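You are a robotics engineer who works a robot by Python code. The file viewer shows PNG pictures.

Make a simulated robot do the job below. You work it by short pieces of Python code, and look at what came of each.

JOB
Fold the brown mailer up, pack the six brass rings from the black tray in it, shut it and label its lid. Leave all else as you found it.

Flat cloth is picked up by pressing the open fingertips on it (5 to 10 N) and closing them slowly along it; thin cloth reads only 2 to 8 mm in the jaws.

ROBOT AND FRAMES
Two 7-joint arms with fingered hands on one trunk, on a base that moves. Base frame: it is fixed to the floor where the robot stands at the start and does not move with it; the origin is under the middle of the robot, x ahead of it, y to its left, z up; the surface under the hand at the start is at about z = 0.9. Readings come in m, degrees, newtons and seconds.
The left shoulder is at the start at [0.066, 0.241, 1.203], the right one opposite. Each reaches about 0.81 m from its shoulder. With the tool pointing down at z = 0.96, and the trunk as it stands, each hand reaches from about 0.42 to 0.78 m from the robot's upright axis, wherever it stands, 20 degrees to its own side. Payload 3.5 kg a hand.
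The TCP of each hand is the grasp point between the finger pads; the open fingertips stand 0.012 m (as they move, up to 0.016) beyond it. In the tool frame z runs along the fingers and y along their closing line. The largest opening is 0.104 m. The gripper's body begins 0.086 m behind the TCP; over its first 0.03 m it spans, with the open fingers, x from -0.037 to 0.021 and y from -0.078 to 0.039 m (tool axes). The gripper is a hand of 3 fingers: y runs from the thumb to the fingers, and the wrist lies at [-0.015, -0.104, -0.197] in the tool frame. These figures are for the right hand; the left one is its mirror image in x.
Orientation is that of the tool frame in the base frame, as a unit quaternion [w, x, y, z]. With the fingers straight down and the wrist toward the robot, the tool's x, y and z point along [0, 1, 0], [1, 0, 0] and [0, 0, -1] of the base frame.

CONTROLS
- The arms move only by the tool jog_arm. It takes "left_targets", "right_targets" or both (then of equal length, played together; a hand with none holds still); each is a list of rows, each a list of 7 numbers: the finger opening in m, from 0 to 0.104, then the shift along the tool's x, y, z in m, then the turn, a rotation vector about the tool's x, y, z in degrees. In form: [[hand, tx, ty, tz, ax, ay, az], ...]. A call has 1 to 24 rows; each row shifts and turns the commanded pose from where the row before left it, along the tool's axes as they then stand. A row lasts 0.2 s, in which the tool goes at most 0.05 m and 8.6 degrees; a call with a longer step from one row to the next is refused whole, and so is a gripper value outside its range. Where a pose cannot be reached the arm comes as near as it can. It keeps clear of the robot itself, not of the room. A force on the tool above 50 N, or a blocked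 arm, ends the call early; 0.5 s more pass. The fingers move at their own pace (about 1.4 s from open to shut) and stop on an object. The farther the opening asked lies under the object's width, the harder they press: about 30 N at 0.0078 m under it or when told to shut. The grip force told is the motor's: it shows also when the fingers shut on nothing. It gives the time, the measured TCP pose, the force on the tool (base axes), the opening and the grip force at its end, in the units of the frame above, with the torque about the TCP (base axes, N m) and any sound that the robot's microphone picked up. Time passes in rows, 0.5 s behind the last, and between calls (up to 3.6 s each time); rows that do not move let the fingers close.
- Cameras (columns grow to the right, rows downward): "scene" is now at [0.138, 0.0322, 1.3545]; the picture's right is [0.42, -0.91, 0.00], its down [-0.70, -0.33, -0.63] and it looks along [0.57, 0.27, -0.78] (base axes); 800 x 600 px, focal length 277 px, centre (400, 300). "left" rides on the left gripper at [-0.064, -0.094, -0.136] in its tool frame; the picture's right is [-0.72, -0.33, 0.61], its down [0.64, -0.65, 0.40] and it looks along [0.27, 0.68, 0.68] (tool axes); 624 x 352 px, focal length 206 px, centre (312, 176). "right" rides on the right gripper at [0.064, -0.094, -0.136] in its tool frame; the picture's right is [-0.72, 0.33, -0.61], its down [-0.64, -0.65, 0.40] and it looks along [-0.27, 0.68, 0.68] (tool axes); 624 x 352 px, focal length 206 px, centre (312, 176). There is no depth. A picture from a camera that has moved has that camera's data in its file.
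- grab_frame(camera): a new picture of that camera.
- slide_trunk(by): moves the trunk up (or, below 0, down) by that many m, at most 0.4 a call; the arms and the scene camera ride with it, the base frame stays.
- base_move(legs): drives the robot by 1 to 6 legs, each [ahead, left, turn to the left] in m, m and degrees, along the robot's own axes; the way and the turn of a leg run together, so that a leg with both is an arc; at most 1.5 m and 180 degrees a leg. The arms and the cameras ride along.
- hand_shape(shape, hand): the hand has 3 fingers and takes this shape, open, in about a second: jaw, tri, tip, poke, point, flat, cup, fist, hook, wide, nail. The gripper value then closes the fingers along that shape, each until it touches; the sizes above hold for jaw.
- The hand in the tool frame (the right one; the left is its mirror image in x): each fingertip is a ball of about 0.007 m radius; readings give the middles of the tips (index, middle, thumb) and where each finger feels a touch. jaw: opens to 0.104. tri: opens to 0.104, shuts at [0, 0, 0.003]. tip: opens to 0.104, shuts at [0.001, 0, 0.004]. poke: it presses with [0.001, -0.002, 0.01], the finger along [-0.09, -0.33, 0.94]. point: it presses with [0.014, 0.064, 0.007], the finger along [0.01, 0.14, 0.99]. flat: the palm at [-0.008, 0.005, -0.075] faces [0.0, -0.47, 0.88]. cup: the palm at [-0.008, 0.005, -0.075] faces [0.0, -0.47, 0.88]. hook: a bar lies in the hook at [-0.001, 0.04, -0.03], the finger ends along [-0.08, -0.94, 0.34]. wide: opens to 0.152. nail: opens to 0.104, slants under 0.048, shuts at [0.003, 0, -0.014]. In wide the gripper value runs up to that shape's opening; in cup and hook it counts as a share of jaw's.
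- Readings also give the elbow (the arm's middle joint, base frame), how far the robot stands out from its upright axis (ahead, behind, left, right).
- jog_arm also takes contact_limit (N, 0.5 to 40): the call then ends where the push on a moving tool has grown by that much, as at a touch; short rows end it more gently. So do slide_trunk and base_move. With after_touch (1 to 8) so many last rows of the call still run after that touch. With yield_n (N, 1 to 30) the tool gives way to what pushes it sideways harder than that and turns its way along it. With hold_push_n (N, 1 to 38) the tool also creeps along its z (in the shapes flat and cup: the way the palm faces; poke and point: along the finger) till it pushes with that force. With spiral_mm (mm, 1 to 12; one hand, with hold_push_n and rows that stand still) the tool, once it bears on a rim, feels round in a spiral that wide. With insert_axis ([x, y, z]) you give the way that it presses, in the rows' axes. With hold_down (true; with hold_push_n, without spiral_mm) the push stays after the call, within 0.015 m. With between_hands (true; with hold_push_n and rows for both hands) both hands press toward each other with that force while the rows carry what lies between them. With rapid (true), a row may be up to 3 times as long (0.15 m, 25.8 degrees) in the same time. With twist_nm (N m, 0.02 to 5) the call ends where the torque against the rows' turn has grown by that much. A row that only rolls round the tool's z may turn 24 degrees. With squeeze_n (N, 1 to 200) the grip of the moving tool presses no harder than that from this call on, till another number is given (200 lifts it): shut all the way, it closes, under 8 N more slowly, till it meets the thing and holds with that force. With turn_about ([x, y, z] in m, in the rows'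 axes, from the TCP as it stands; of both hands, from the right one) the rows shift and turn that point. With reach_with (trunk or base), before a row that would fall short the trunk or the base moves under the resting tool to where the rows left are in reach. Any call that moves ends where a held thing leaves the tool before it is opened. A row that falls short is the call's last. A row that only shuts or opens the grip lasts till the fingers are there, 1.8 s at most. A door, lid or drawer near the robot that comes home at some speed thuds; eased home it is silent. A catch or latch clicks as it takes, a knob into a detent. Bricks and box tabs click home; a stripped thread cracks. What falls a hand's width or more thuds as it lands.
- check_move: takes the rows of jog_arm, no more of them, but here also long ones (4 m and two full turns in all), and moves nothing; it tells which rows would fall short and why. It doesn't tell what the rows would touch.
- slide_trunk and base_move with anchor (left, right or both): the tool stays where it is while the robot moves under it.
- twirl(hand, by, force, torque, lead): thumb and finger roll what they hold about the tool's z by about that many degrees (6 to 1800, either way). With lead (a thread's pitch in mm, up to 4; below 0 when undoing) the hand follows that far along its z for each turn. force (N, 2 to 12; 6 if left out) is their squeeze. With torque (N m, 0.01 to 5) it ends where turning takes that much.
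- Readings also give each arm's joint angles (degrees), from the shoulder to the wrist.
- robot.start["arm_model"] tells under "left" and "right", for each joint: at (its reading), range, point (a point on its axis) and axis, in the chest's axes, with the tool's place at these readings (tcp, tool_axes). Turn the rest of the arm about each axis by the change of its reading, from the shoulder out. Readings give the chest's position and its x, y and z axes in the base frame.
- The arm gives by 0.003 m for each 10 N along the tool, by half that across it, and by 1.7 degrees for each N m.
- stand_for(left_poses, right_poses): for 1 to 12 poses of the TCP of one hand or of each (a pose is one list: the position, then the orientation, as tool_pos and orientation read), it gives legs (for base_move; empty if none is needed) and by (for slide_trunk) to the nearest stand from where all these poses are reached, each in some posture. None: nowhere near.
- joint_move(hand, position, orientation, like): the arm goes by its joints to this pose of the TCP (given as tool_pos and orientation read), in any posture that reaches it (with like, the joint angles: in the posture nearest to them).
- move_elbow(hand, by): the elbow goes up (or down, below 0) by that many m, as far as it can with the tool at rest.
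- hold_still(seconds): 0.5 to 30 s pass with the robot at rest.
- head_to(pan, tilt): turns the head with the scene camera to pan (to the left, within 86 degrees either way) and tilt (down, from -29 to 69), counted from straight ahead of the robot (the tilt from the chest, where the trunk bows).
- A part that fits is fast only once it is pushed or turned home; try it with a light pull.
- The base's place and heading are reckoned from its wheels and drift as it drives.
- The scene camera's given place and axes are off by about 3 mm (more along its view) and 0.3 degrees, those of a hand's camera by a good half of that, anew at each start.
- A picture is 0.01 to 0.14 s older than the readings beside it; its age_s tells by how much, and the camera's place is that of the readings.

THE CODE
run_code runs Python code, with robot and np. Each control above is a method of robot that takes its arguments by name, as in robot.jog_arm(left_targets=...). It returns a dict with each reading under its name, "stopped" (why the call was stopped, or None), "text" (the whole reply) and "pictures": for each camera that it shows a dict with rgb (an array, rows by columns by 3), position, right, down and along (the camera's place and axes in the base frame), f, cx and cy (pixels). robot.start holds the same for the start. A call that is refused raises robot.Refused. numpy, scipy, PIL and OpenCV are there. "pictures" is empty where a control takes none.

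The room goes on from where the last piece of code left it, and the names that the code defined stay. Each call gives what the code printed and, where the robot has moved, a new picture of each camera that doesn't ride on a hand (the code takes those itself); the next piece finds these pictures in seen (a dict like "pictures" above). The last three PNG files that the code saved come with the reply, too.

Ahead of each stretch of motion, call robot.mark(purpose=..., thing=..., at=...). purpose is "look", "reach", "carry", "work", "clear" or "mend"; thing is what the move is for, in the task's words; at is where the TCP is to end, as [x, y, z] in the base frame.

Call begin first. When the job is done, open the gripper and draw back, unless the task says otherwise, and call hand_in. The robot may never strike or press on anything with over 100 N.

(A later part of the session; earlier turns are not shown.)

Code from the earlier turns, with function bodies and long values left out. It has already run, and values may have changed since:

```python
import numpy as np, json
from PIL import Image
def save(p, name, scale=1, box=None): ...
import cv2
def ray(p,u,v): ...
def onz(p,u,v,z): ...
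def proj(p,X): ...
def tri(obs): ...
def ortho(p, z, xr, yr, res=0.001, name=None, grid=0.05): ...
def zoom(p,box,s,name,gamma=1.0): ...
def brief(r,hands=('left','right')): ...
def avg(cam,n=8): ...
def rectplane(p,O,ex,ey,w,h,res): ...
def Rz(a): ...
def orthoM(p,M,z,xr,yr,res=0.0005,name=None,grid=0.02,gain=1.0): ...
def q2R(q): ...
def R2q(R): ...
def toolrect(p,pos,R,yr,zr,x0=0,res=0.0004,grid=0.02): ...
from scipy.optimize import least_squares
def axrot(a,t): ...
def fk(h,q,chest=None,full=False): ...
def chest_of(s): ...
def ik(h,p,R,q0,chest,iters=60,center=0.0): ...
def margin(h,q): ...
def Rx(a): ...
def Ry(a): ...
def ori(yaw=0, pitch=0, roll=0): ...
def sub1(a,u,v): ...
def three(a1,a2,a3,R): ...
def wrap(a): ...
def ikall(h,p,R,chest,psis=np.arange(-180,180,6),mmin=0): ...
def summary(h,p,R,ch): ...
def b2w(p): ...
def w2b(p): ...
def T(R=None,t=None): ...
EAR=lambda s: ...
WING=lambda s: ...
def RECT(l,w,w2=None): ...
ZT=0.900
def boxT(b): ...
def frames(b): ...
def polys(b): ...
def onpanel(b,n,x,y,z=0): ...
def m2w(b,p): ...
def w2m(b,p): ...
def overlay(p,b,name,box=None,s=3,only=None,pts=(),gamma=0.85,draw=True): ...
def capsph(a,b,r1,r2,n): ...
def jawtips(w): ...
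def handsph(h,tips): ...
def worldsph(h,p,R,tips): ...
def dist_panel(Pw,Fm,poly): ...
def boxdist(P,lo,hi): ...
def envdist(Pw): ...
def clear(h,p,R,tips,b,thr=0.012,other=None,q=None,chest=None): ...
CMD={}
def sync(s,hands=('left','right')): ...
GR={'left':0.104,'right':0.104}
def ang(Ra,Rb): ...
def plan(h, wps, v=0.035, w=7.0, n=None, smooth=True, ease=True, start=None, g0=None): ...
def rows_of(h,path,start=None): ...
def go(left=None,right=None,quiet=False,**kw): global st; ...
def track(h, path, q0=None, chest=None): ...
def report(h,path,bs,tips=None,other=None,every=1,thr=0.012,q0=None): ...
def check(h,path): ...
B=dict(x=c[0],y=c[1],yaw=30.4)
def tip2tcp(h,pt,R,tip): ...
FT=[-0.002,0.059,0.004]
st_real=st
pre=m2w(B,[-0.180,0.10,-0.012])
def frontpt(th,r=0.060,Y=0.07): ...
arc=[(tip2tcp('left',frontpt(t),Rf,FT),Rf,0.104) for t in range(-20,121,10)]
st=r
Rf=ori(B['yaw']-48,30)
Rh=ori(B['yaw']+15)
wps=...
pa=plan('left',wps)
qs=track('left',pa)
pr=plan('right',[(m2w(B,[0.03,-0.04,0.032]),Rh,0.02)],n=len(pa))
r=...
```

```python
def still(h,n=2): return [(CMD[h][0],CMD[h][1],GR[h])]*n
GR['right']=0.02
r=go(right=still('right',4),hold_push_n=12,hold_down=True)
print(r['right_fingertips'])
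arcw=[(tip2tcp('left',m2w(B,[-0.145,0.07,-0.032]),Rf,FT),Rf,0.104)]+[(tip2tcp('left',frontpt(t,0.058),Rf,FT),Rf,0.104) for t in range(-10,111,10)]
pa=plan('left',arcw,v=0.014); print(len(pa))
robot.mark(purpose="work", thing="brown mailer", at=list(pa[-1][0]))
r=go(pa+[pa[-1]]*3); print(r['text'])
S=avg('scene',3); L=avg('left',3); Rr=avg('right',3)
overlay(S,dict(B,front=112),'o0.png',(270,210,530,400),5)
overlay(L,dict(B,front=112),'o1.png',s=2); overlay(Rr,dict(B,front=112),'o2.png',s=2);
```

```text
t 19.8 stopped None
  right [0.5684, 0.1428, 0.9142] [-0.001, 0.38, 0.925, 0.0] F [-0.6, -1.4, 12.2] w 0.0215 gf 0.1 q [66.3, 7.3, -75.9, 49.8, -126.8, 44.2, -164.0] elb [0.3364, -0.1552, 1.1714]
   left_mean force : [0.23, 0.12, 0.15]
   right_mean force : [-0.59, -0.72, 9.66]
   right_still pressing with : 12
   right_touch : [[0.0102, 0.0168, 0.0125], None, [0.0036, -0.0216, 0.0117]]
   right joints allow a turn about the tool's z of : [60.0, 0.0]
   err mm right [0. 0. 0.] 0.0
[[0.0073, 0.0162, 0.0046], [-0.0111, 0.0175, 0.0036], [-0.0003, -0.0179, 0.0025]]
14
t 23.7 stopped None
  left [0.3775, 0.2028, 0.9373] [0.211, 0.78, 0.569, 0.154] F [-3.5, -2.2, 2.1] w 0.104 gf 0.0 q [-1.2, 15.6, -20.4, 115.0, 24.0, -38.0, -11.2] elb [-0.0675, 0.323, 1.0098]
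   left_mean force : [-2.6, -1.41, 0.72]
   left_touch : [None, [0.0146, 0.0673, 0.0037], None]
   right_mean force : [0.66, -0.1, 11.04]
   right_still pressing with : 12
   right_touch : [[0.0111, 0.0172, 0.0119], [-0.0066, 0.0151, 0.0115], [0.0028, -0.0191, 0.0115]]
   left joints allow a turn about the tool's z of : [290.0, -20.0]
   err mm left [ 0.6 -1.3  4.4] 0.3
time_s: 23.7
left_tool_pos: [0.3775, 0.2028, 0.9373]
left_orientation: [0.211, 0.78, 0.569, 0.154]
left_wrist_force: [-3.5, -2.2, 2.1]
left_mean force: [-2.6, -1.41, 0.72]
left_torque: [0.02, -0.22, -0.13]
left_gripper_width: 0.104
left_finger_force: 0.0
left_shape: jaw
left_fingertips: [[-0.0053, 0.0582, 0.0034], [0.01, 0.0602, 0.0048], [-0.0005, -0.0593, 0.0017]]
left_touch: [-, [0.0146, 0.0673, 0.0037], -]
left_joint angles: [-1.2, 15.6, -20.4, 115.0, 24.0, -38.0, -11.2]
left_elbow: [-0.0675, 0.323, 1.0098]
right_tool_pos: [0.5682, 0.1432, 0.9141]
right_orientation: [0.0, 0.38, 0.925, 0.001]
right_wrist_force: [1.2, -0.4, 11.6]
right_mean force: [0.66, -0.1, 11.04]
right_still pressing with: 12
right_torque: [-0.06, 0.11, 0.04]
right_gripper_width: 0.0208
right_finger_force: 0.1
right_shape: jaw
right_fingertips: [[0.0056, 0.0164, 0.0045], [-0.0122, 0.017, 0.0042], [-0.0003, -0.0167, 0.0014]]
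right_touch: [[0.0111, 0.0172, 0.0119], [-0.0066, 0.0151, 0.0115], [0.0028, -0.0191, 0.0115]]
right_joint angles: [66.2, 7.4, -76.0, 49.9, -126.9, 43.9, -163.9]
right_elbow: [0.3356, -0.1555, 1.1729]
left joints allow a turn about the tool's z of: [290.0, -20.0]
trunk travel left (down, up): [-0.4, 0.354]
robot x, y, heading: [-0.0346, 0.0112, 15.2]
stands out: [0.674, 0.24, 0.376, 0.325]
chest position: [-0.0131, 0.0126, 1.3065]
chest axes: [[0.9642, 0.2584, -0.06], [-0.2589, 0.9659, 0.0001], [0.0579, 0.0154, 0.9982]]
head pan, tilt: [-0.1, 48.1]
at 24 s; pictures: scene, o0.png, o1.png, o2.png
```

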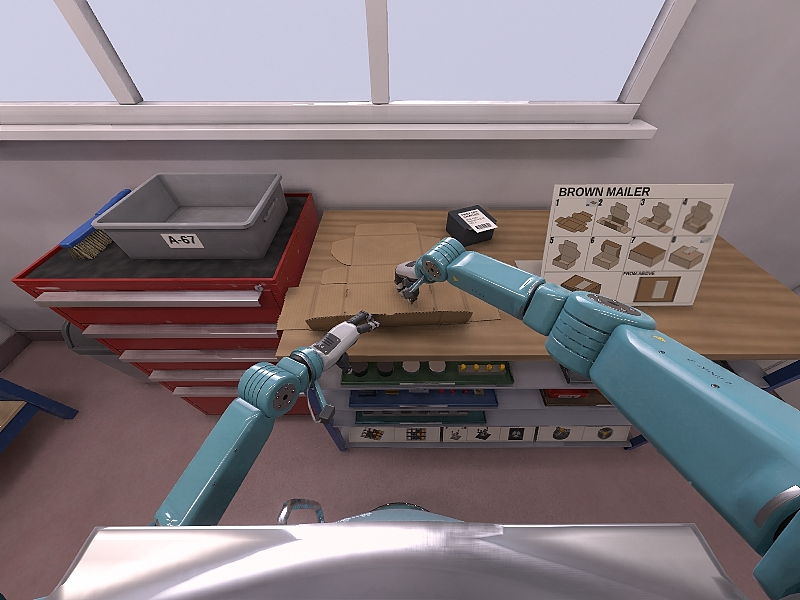

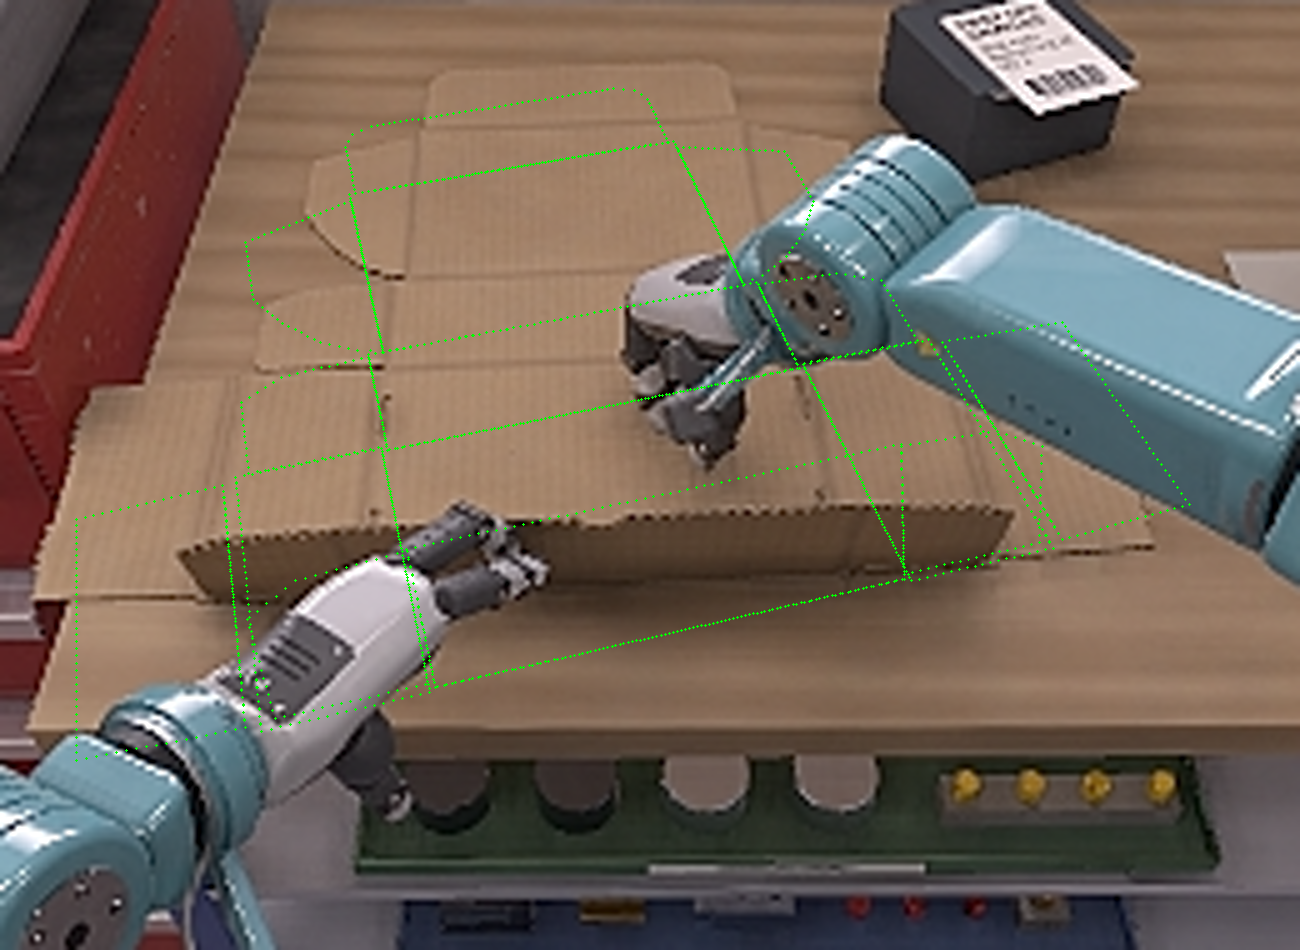

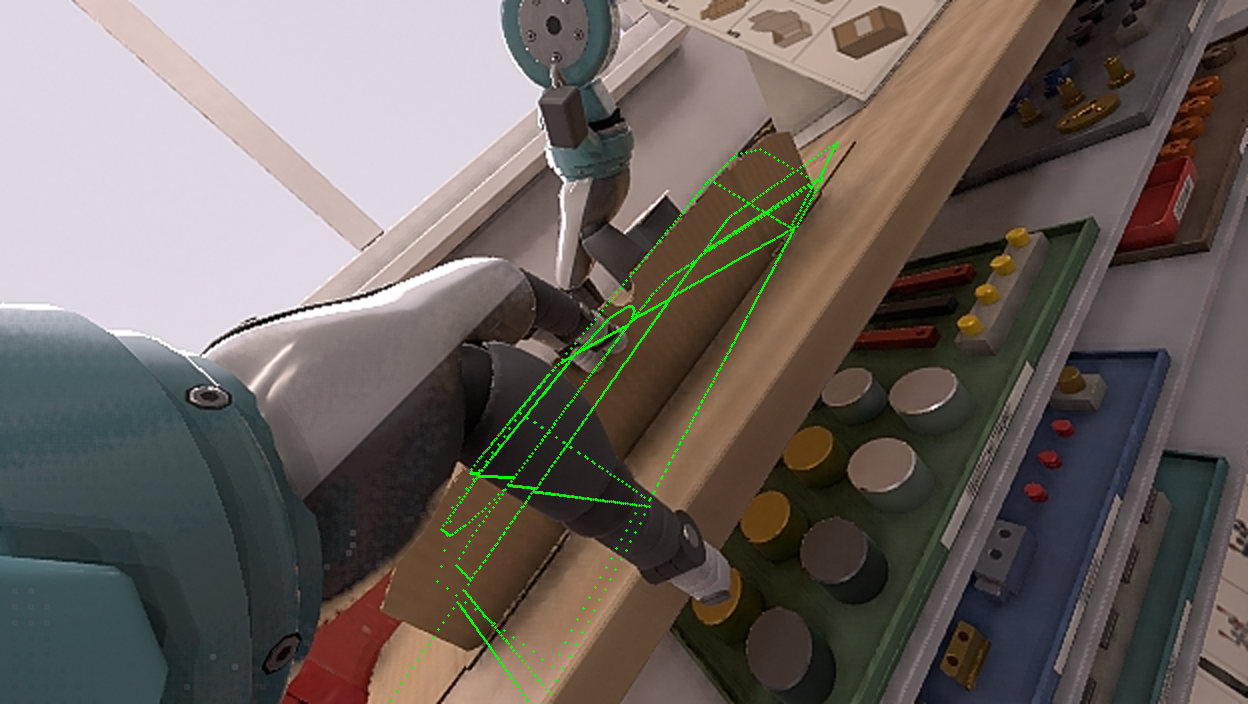

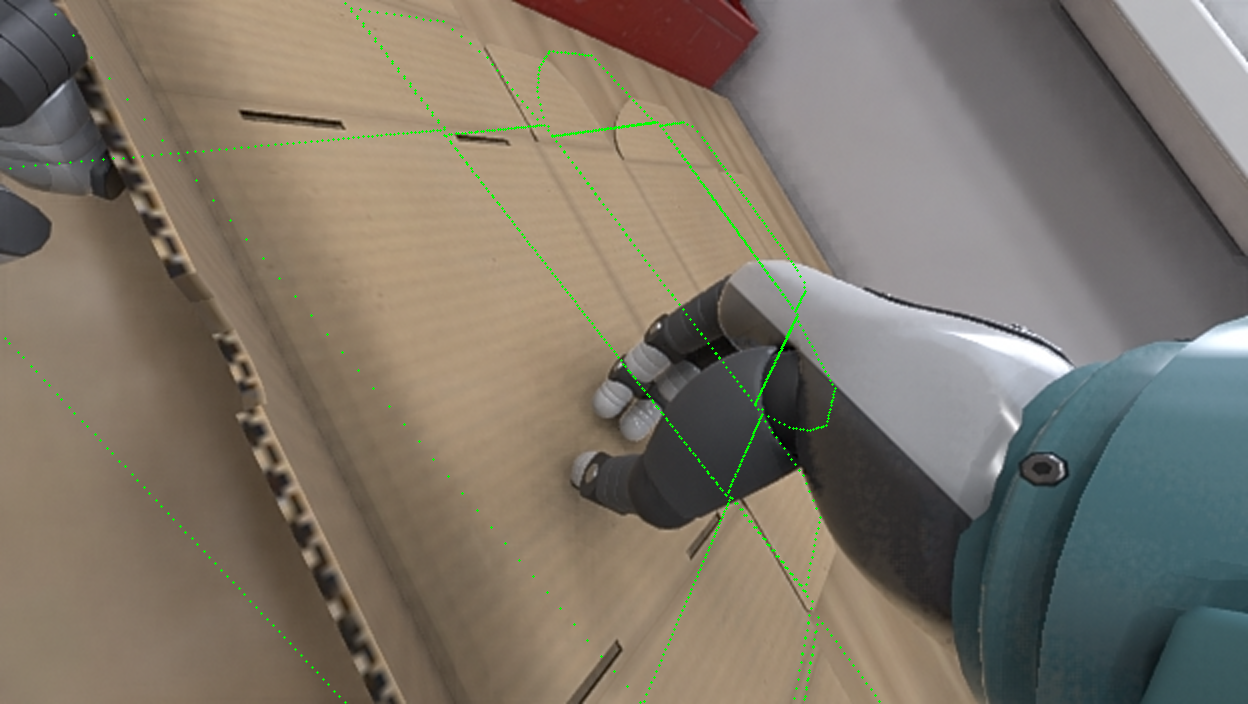

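```python
def fit(b,free,obs,verbose=True,prior=None):
    # obs: (picture, panel, (x,y) local, (u,v) pixel)
    def mk(x): 
        d=dict(b); d.update({k:(v if k in('x','y','z') else v) for k,v in zip(free,x)}); return d
    def res(x):
        F=frames(mk(x)); o=[]
        for ob in obs:
            p,n,loc,uv=ob
            if np.ndim(loc)==2:   # a point on a line
                A=proj(p,(F[n]@[loc[0][0],loc[0][1],0,1])[:3]);Bb=proj(p,(F[n]@[loc[1][0],loc[1][1],0,1])[:3]); d=(Bb-A)/np.linalg.norm(Bb-A); e=np.array(uv)-A; o+= [d[0]*e[1]-d[1]*e[0],0]
            else: o+=list(proj(p,(F[n]@[loc[0],loc[1],0,1])[:3])-uv)
        return np.array(o)
    x0=np.array([b.get(k,ZT+0.0015 if k=='z' else 0) for k in free],float)
    s=least_squares(res,x0,x_scale=[0.002 if k in('x','y','z') else 1 for k in free],loss='soft_l1')
    out=mk(s.x)
    if verbose: print({k:round(float(out[k]),4 if k in('x','y','z') else 1) for k in free},'res',np.round(res(s.x).reshape(-1,2),1).tolist())
    return out
def px(u,v,box=(0,0),s=1): return (box[0]+u/s,box[1]+v/s)
sc=lambda u,v:px(u,v,(270,210),5); h2=lambda u,v:px(u,v,(0,0),2)
obs=[(S,'lid',(0.002,0.110),sc(403,277)),(S,'eBL',(0,-0.003),sc(384,366)),(S,'iL',(0.075,0.073),sc(35,598)),(S,'iR',(0.075,-0.073),sc(1153,548)),(S,'eFL',(0.074,0.058),sc(178,553)),(S,'eFR',(0.074,-0.058),sc(1010,513)),(S,'front',(0.070,0),sc(600,524))]
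B1=fit(dict(B,front=80),['x','y','yaw','front'],obs)
obs2=[(Rr,'base',(-0.057,0.115),h2(241,114)),(Rr,'base',(-0.025,0.115),h2(343,125)),(Rr,'base',(0.025,0.115),h2(457,137)),(Rr,'base',(0.057,0.115),h2(509,142)),(Rr,'base',(-0.025,-0.115),h2(618,645)),(Rr,'base',(0.025,-0.115),h2(692,555)),(Rr,'front',((0.076,-0.1),(0.076,0.1)),h2(140,195)),(Rr,'front',((0.076,-0.1),(0.076,0.1)),h2(345,615))]
B2=fit(B1,['x','y','yaw','front'],obs2)
B=B2; print(w2b([B['x'],B['y'],0.9]), w2m(B,st['right_tool_pos']), w2m(B,np.array(st['left_tool_pos'])+q2R(st['left_orientation'])@[0.0146,0.0673,0.0037]))
overlay(S,B,'o0.png',(270,210,530,400),5); overlay(L,B,'o1.png',s=2);
```

```text
{'x': 0.548, 'y': 0.1926, 'yaw': 18.3, 'front': 74.9} res [[1.0, 0.4], [0.3, 0.2], [-0.4, 0.1], [-0.4, -0.5], [0.3, 0.0], [-0.1, 0.3], [-0.2, -0.2]]
{'x': 0.544, 'y': 0.1862, 'yaw': 18.1, 'front': 75.2} res [[0.8, 3.0], [-0.2, 2.3], [-1.7, 1.6], [-1.4, 1.6], [-1.5, -2.6], [-4.2, -0.8], [0.4, 0.0], [-0.4, 0.0]]
[ 0.15788595 -0.26469448  0.9       ] [ 0.00959519 -0.048383    0.0141    ] [-0.09592051  0.04427004  0.06803996]
at 24 s; pictures: o0.png, o1.png
```

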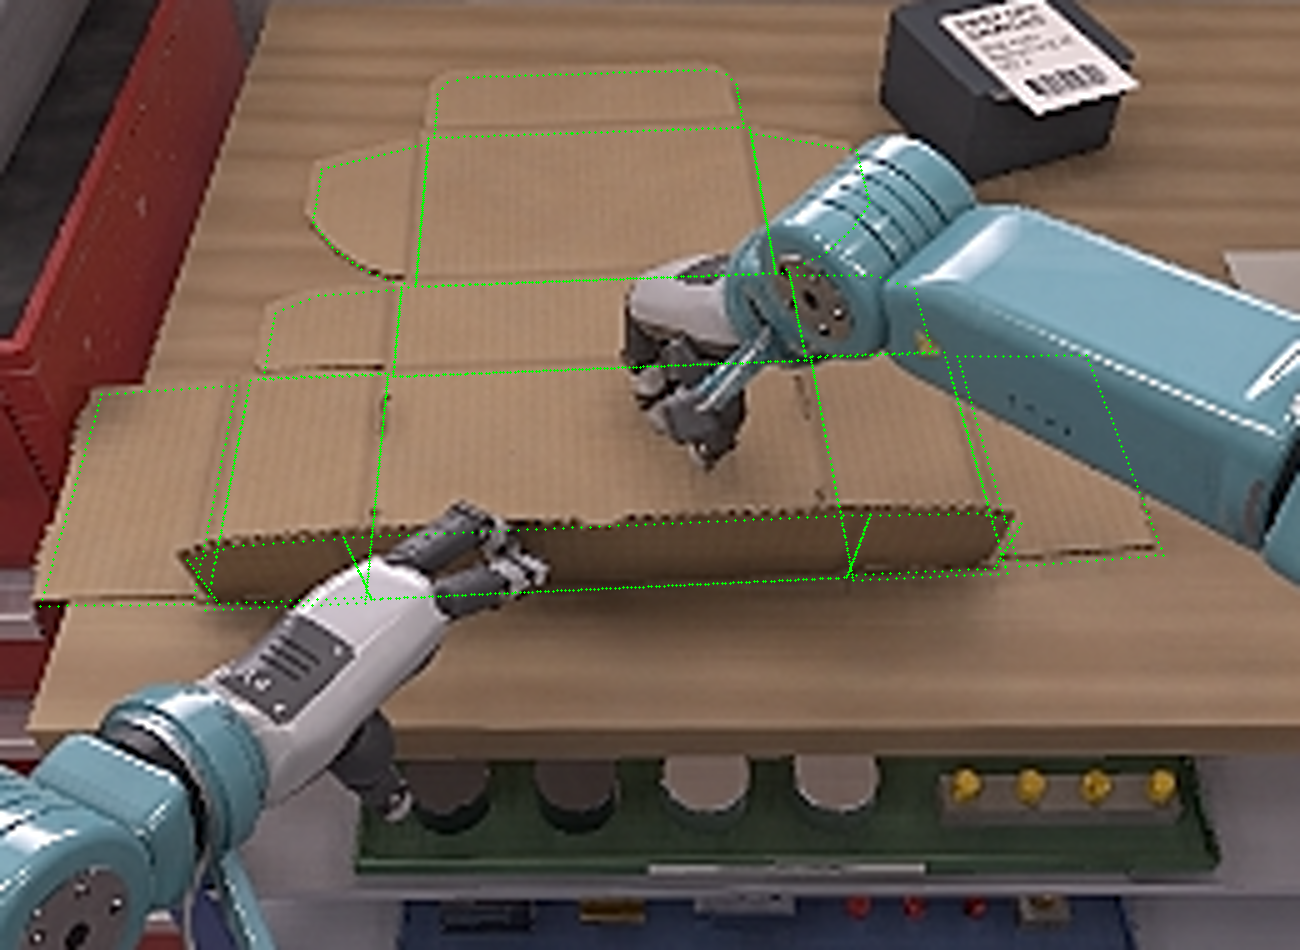

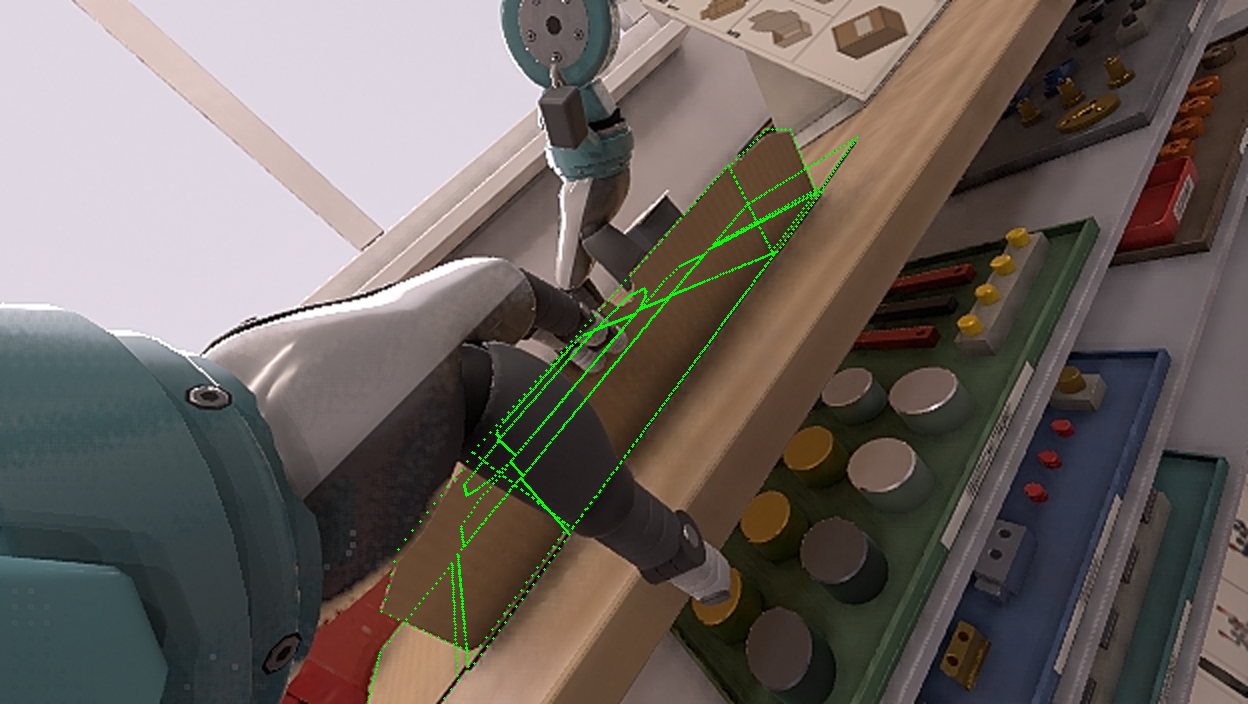

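```python
robot.mark(purpose="mend", thing="brown mailer", at=list(st['right_tool_pos']))
r=go(right=still('right',3),hold_push_n=20,hold_down=True)
MT=[-0.011,0.0595,0.0045]
Rf2=ori(B['yaw']-30,28)
def frontpt(th,r=0.058,Y=0.02): return onpanel(dict(B,front=th),'front',r,-Y,-0.0095)
pa=plan('left',[(tip2tcp('left',frontpt(52,0.066,0.04),Rf,MT),Rf,0.104),(tip2tcp('left',frontpt(42,0.058,0.025),Rf2,MT),Rf2,0.104)],v=0.015)
report('left',pa,dict(B,front=50),every=2)
r=go(pa+[pa[-1]]*2)
S=avg('scene',3); L=avg('left',3); Rr=avg('right',3)
overlay(S,dict(B,front=55),'o0.png',(270,210,530,400),5)
overlay(L,dict(B,front=55),'o1.png',s=2); overlay(Rr,dict(B,front=55),'o2.png',s=2);
```

```text
t 24.6 stopped None
  right [0.5699, 0.1437, 0.9151] [0.0, 0.38, 0.925, 0.001] F [0.9, -2.0, 20.8] w 0.0193 gf 0.1 q [66.3, 6.9, -75.9, 48.9, -126.4, 43.7, -164.7] elb [0.3336, -0.1501, 1.1721]
   left_mean force : [-2.08, -1.89, 0.35]
   left_touch : [None, [0.0154, 0.0689, -0.0071], None]
   right_mean force : [0.44, -0.8, 17.95]
   right_still pressing with : 20
   right_touch : [[0.0104, 0.0172, 0.0119], None, [0.0039, -0.0198, 0.013]]
   right joints allow a turn about the tool's z of : [60.0, 0.0]
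   err mm right [0. 0. 0.] 0.0
0 ([-3, 15, -20, 116, 24, -37, -12], 28) ['fing-front:-7']
2 ([-6, 14, -22, 116, 17, -36, -8], 27) ['fing-front:0']
4 ([-8, 6, -22, 115, 7, -37, -7], 28) ['fing-front:6']
t 27.0 stopped None
  left [0.3605, 0.172, 0.9115] [0.188, 0.753, 0.612, 0.151] F [-1.4, 0.0, 0.0] w 0.1037 gf 0.1 q [-7.3, 7.2, -22.8, 115.1, 6.5, -37.6, -4.2] elb [-0.0907, 0.2694, 1.0058]
   left_mean force : [-0.69, -0.11, -0.32]
   left_touch : [None, [0.0136, 0.0723, -0.0203], None]
   right_mean force : [1.45, -0.28, 20.66]
   right_still pressing with : 20
   right_touch : [None, None, [0.0037, -0.0213, 0.0119]]
   left joints allow a turn about the tool's z of : [300.0, -10.0]
   err mm left [1.1 1.3 2.2] 0.2
at 27 s; pictures: scene, o0.png, o1.png, o2.png
```

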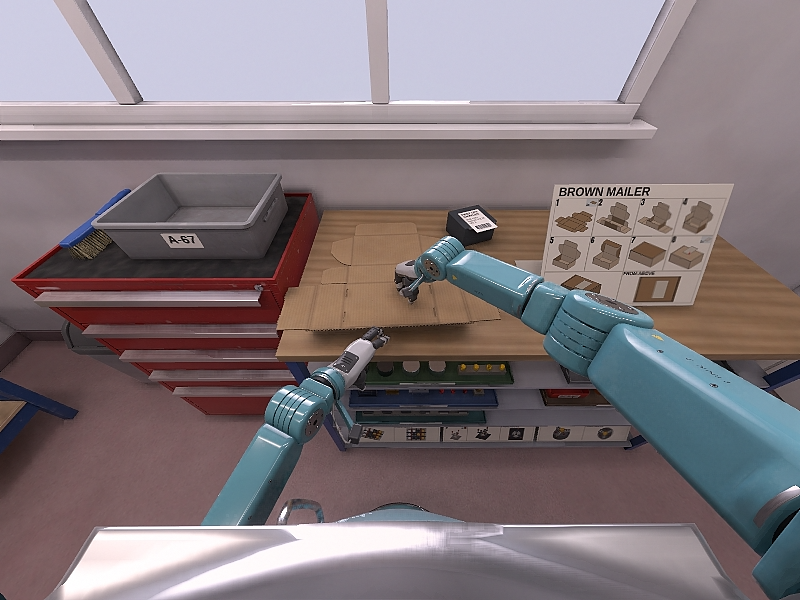

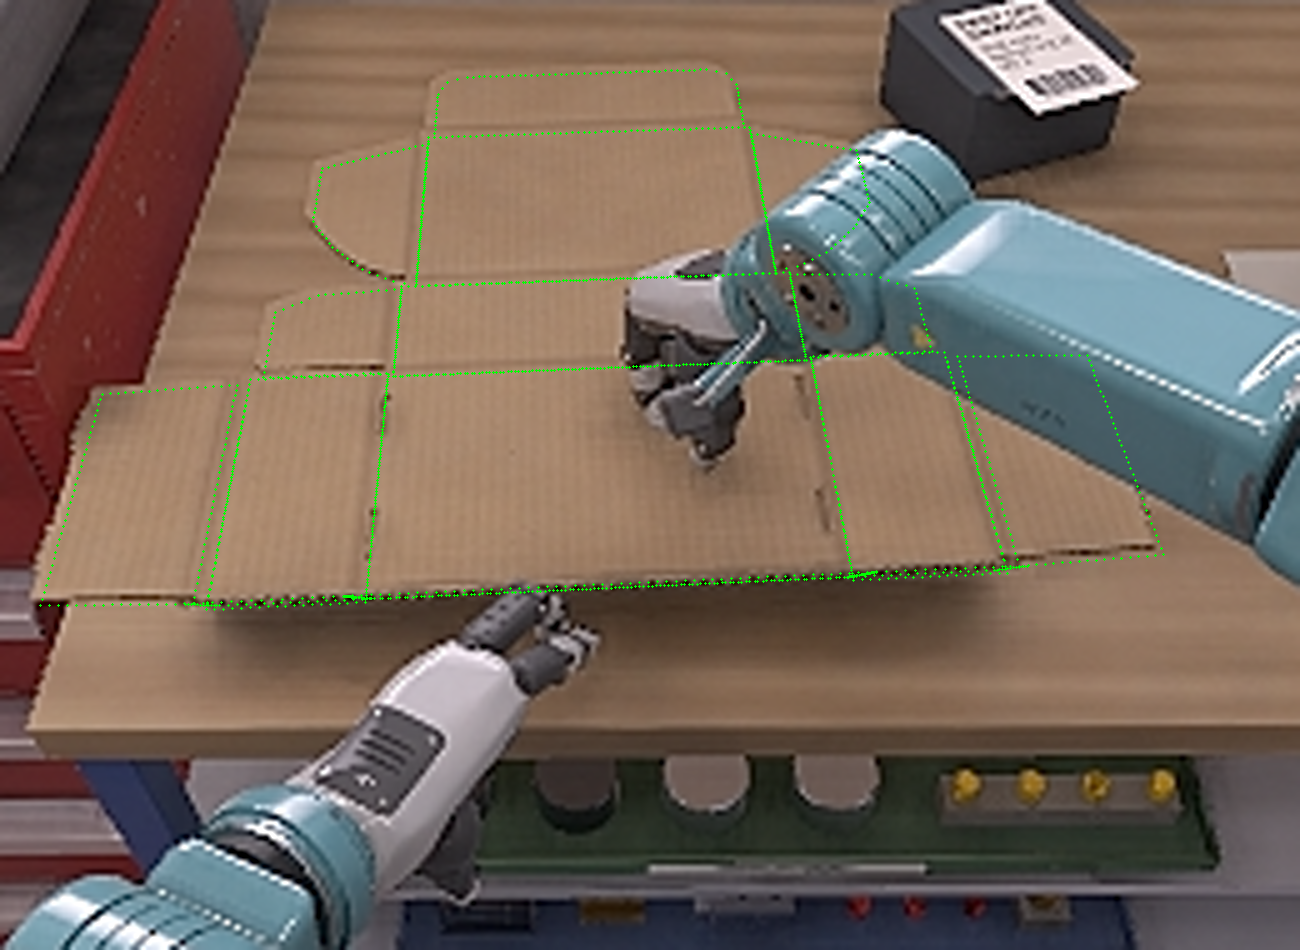

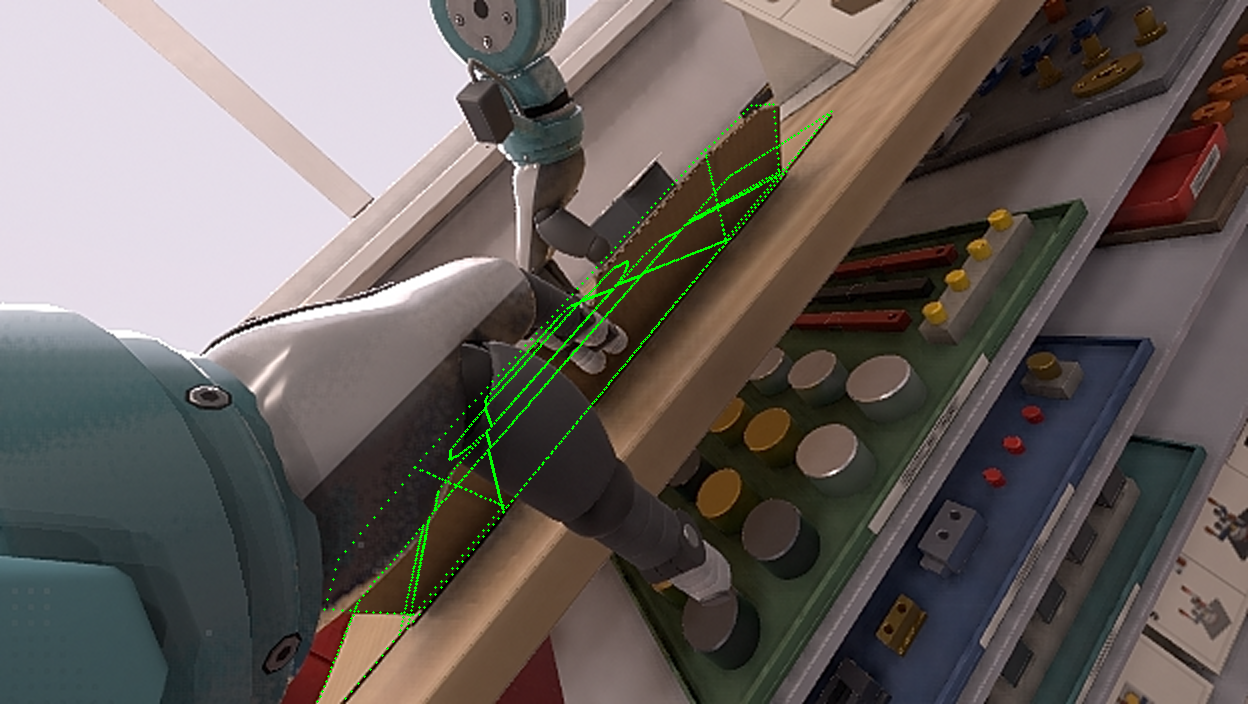

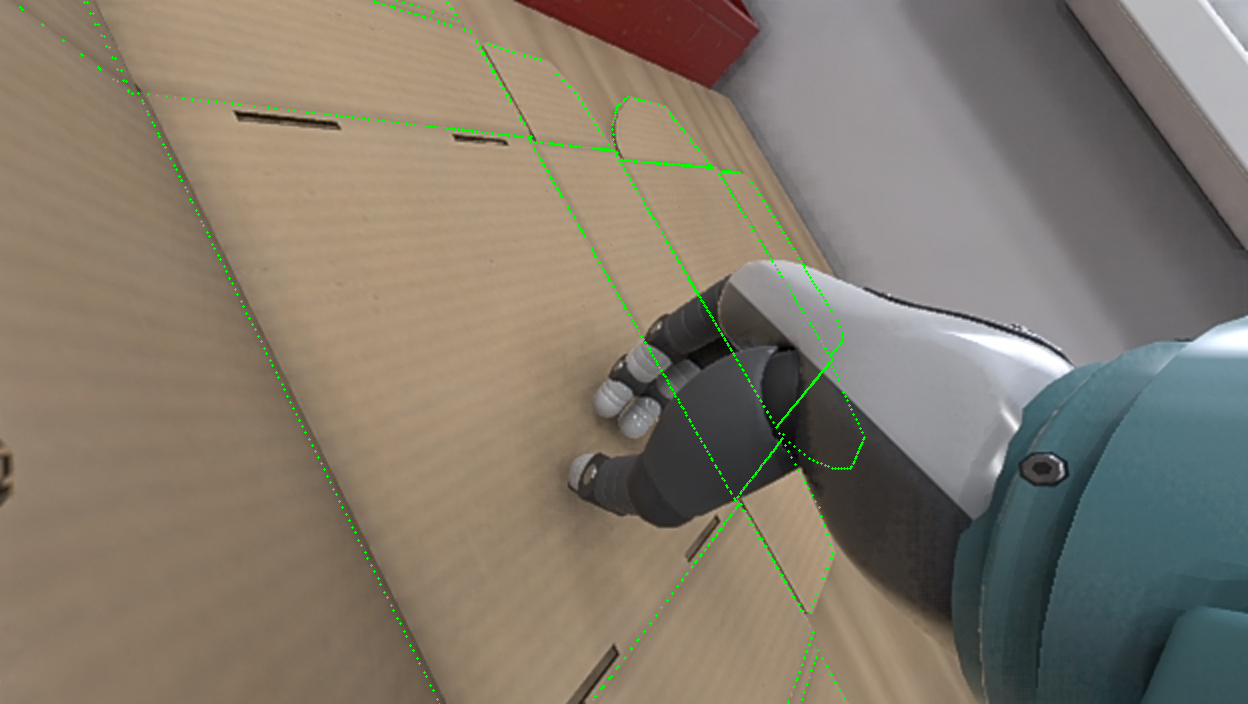

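```python
def tipsR(h,s=None):
    t=np.array((s or st)[h+'_fingertips'],float)
    if h=='left': t[:,0]*=-1
    return t
def cur(h): return np.array(st[h+'_tool_pos']),q2R(st[h+'_orientation'])
def cursph(h): return worldsph(h,*cur(h),tipsR(h))[0]
B=dict(B,x=B['x']+0.001,y=B['y']+0.001)
for th in (110,120,130,140): print(th,clear('right',*cur('right'),tipsR('right'),dict(B,front=th),0.03))
arc=[(tip2tcp('left',frontpt(t,0.060-0.006*(t-40)/80,0.03),Rf2,MT),Rf2,0.104) for t in range(50,131,10)]
report('left',arc,[dict(B,front=t) for t in range(50,131,10)],other=cursph('right'))
def drawsph(a,p,Sp,box=(0,0),s=1,col=(255,255,0)):
    for x in Sp:
        z=(x[:3]-p['position'])@p['along']
        if z>0.03:
            u=(proj(p,x[:3])-box[:2])*s; cv2.circle(a,(int(u[0]),int(u[1])),int(x[3]*p['f']/z*s),col,1)
    return a
a=overlay(L,None,None,(200,0,380,160),7); Image.fromarray(drawsph(a,L,cursph('right'),(200,0),7)).save('o0.png')
a=overlay(S,None,None,(300,230,480,450),5); drawsph(a,S,cursph('left'),(300,230),5); Image.fromarray(drawsph(a,S,cursph('right'),(300,230),5)).save('o1.png')
```

```text
110 ['fing-bench:4', 'thumb-bench:5', 'fing-base:1', 'thumb-base:2', 'thumb-front:16']
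120 ['fing-bench:4', 'thumb-bench:5', 'fing-base:1', 'thumb-base:2', 'thumb-front:5']
130 ['fing-bench:4', 'thumb-bench:5', 'fing-base:1', 'thumb-base:2', 'thumb-front:-4']
140 ['fing-bench:4', 'thumb-bench:5', 'fing-base:1', 'thumb-base:2', 'thumb-front:-10']
0 ([-7, 8, -22, 116, 8, -39, -5], 27) ['fing-front:-1']
1 ([-6, 7, -21, 116, 8, -40, -6], 28) ['fing-front:2']
2 ([-4, 6, -21, 115, 9, -41, -6], 28) ['fing-front:2']
3 ([-2, 6, -20, 114, 10, -42, -7], 28) ['fing-front:2']
4 ([-1, 5, -20, 113, 11, -43, -8], 28) ['fing-front:2']
5 ([1, 5, -19, 111, 12, -43, -9], 27) ['fing-front:2']
6 ([3, 4, -19, 109, 13, -43, -10], 27) ['thumb-bench:3', 'fing-front:2']
7 ([4, 4, -18, 107, 14, -42, -11], 26) ['thumb-bench:-6', 'fing-front:2']
8 ([5, 3, -18, 105, 15, -41, -12], 26) ['thumb-bench:-13', 'fing-front:2']
at 27 s; pictures: o0.png, o1.png
```

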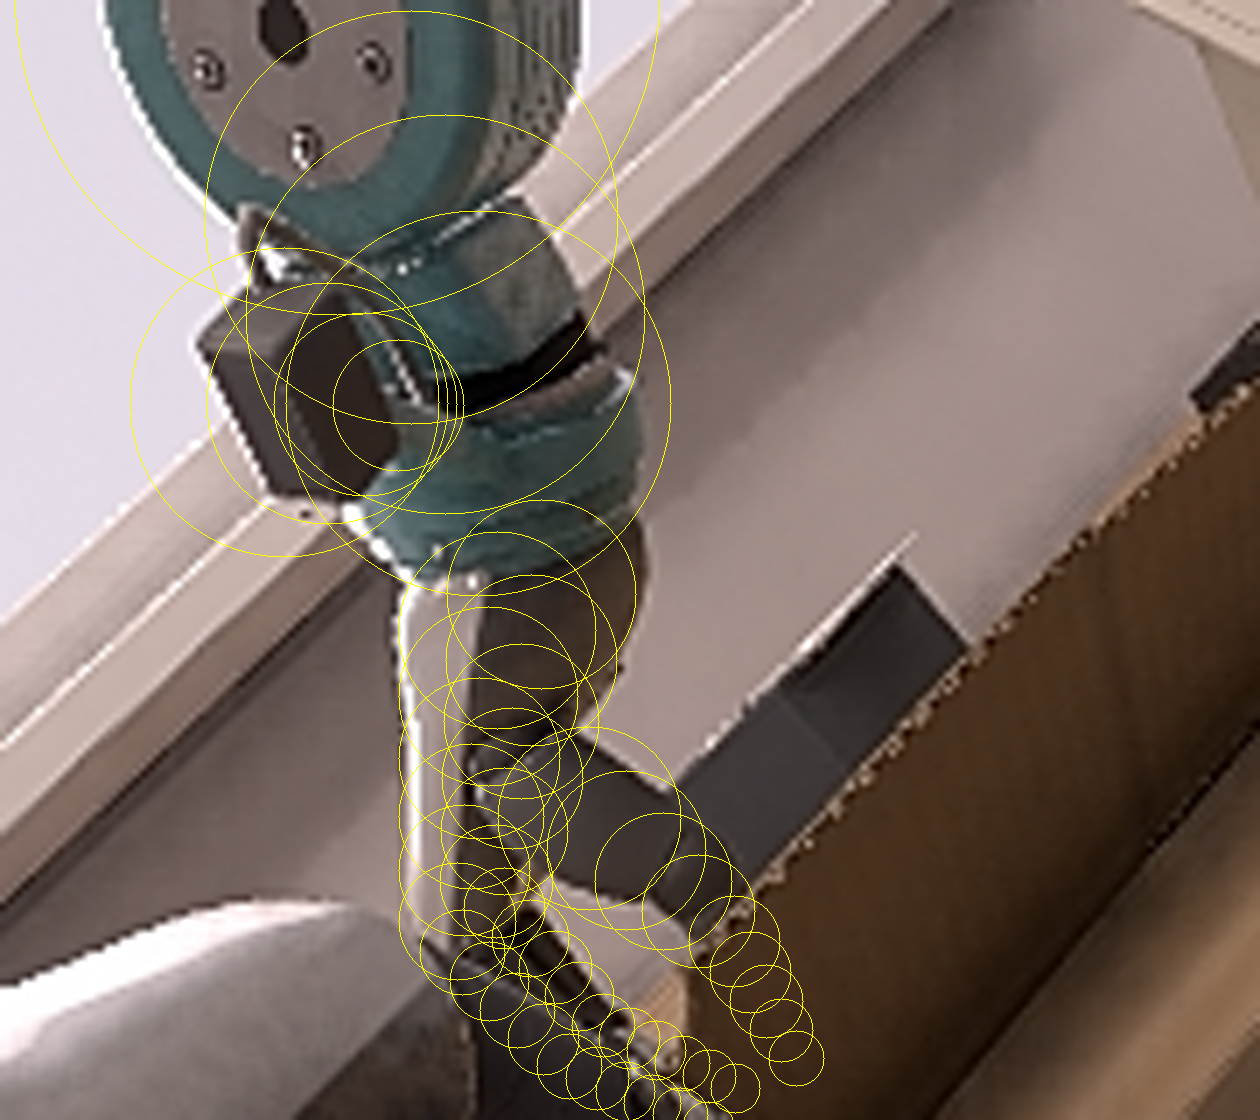

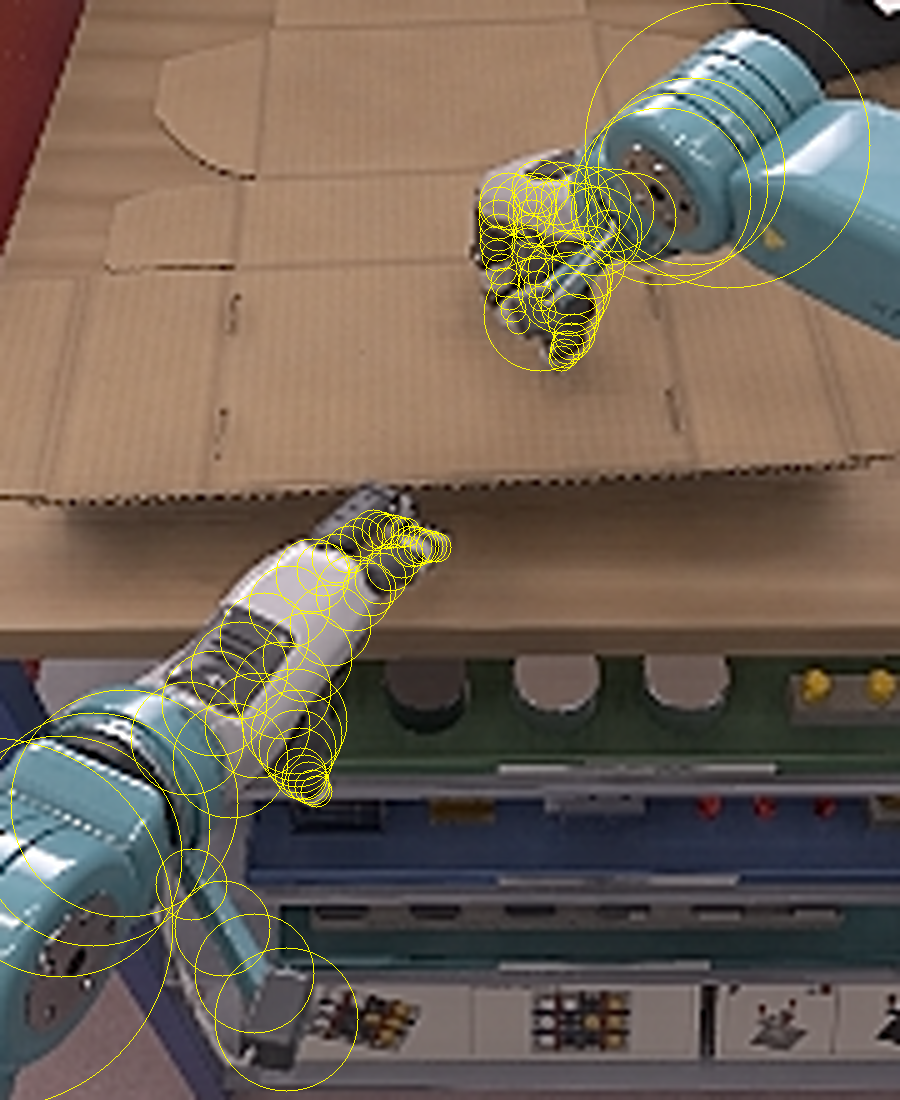

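```python
ths=list(range(50,121,10)); arc=[]
for t in ths:
    R=ori(B['yaw']-30,np.interp(t,[80,120],[28,12])); arc.append((tip2tcp('left',frontpt(t,0.060-0.006*(t-40)/80,0.025),R,MT),R,0.104))
report('left',arc,[dict(B,front=t) for t in ths],other=cursph('right'))
pa=plan('left',arc,v=0.012,w=4)
robot.mark(purpose="work", thing="brown mailer", at=list(pa[-1][0]))
r=go(pa+[pa[-1]]*4)
def look(b,sbox=(270,190,530,380),draw=True,cams='SLR',n=3):
    global S,L,Rr
    S=avg('scene',n); L=avg('left',n); Rr=avg('right',n)
    if 'S' in cams: overlay(S,b,'o0.png',sbox,5,draw=draw)
    if 'L' in cams: overlay(L,b,'o1.png',s=2,draw=draw)
    if 'R' in cams: overlay(Rr,b,'o2.png',s=2,draw=draw)
look(dict(B,front=119),(270,210,530,400))
```

```text
0 ([-6, 8, -23, 116, 6, -39, -3], 28) ['fing-front:-1']
1 ([-5, 7, -22, 116, 7, -40, -4], 28) ['fing-front:2']
2 ([-3, 6, -22, 115, 8, -41, -5], 28) ['fing-front:2']
3 ([-2, 6, -21, 114, 9, -42, -6], 28) ['fing-front:2']
4 ([2, 4, -21, 114, 9, -50, -5], 27) ['fing-front:2']
5 ([6, 3, -21, 113, 9, -57, -5], 26) ['fing-front:2']
6 ([10, 2, -20, 111, 9, -63, -5], 25) ['fing-front:2']
7 ([14, 1, -20, 108, 9, -69, -5], 23) ['fing-front:2']
t 29.8 stopped None
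  left [0.4198, 0.1949, 0.9481] [0.082, 0.772, 0.627, 0.065] F [-5.0, -1.9, 1.0] w 0.1035 gf 0.1 q [19.4, 12.1, -30.5, 108.2, 12.5, -66.4, 9.4] elb [0.0373, 0.3254, 1.0268]
   left_mean force : [-4.51, -1.33, 0.08]
   left_touch : [None, [0.0148, 0.0614, 0.0107], None]
   right_mean force : [1.76, -1.35, 21.7]
   right_still pressing with : 20
   right_touch : [[0.0096, 0.0178, 0.0119], None, [0.0042, -0.0207, 0.012]]
   left joints allow a turn about the tool's z of : [200.0, -30.0]
   err mm left [-1.   1.   3.1] 0.1
at 30 s; pictures: scene, o0.png, o1.png, o2.png
```

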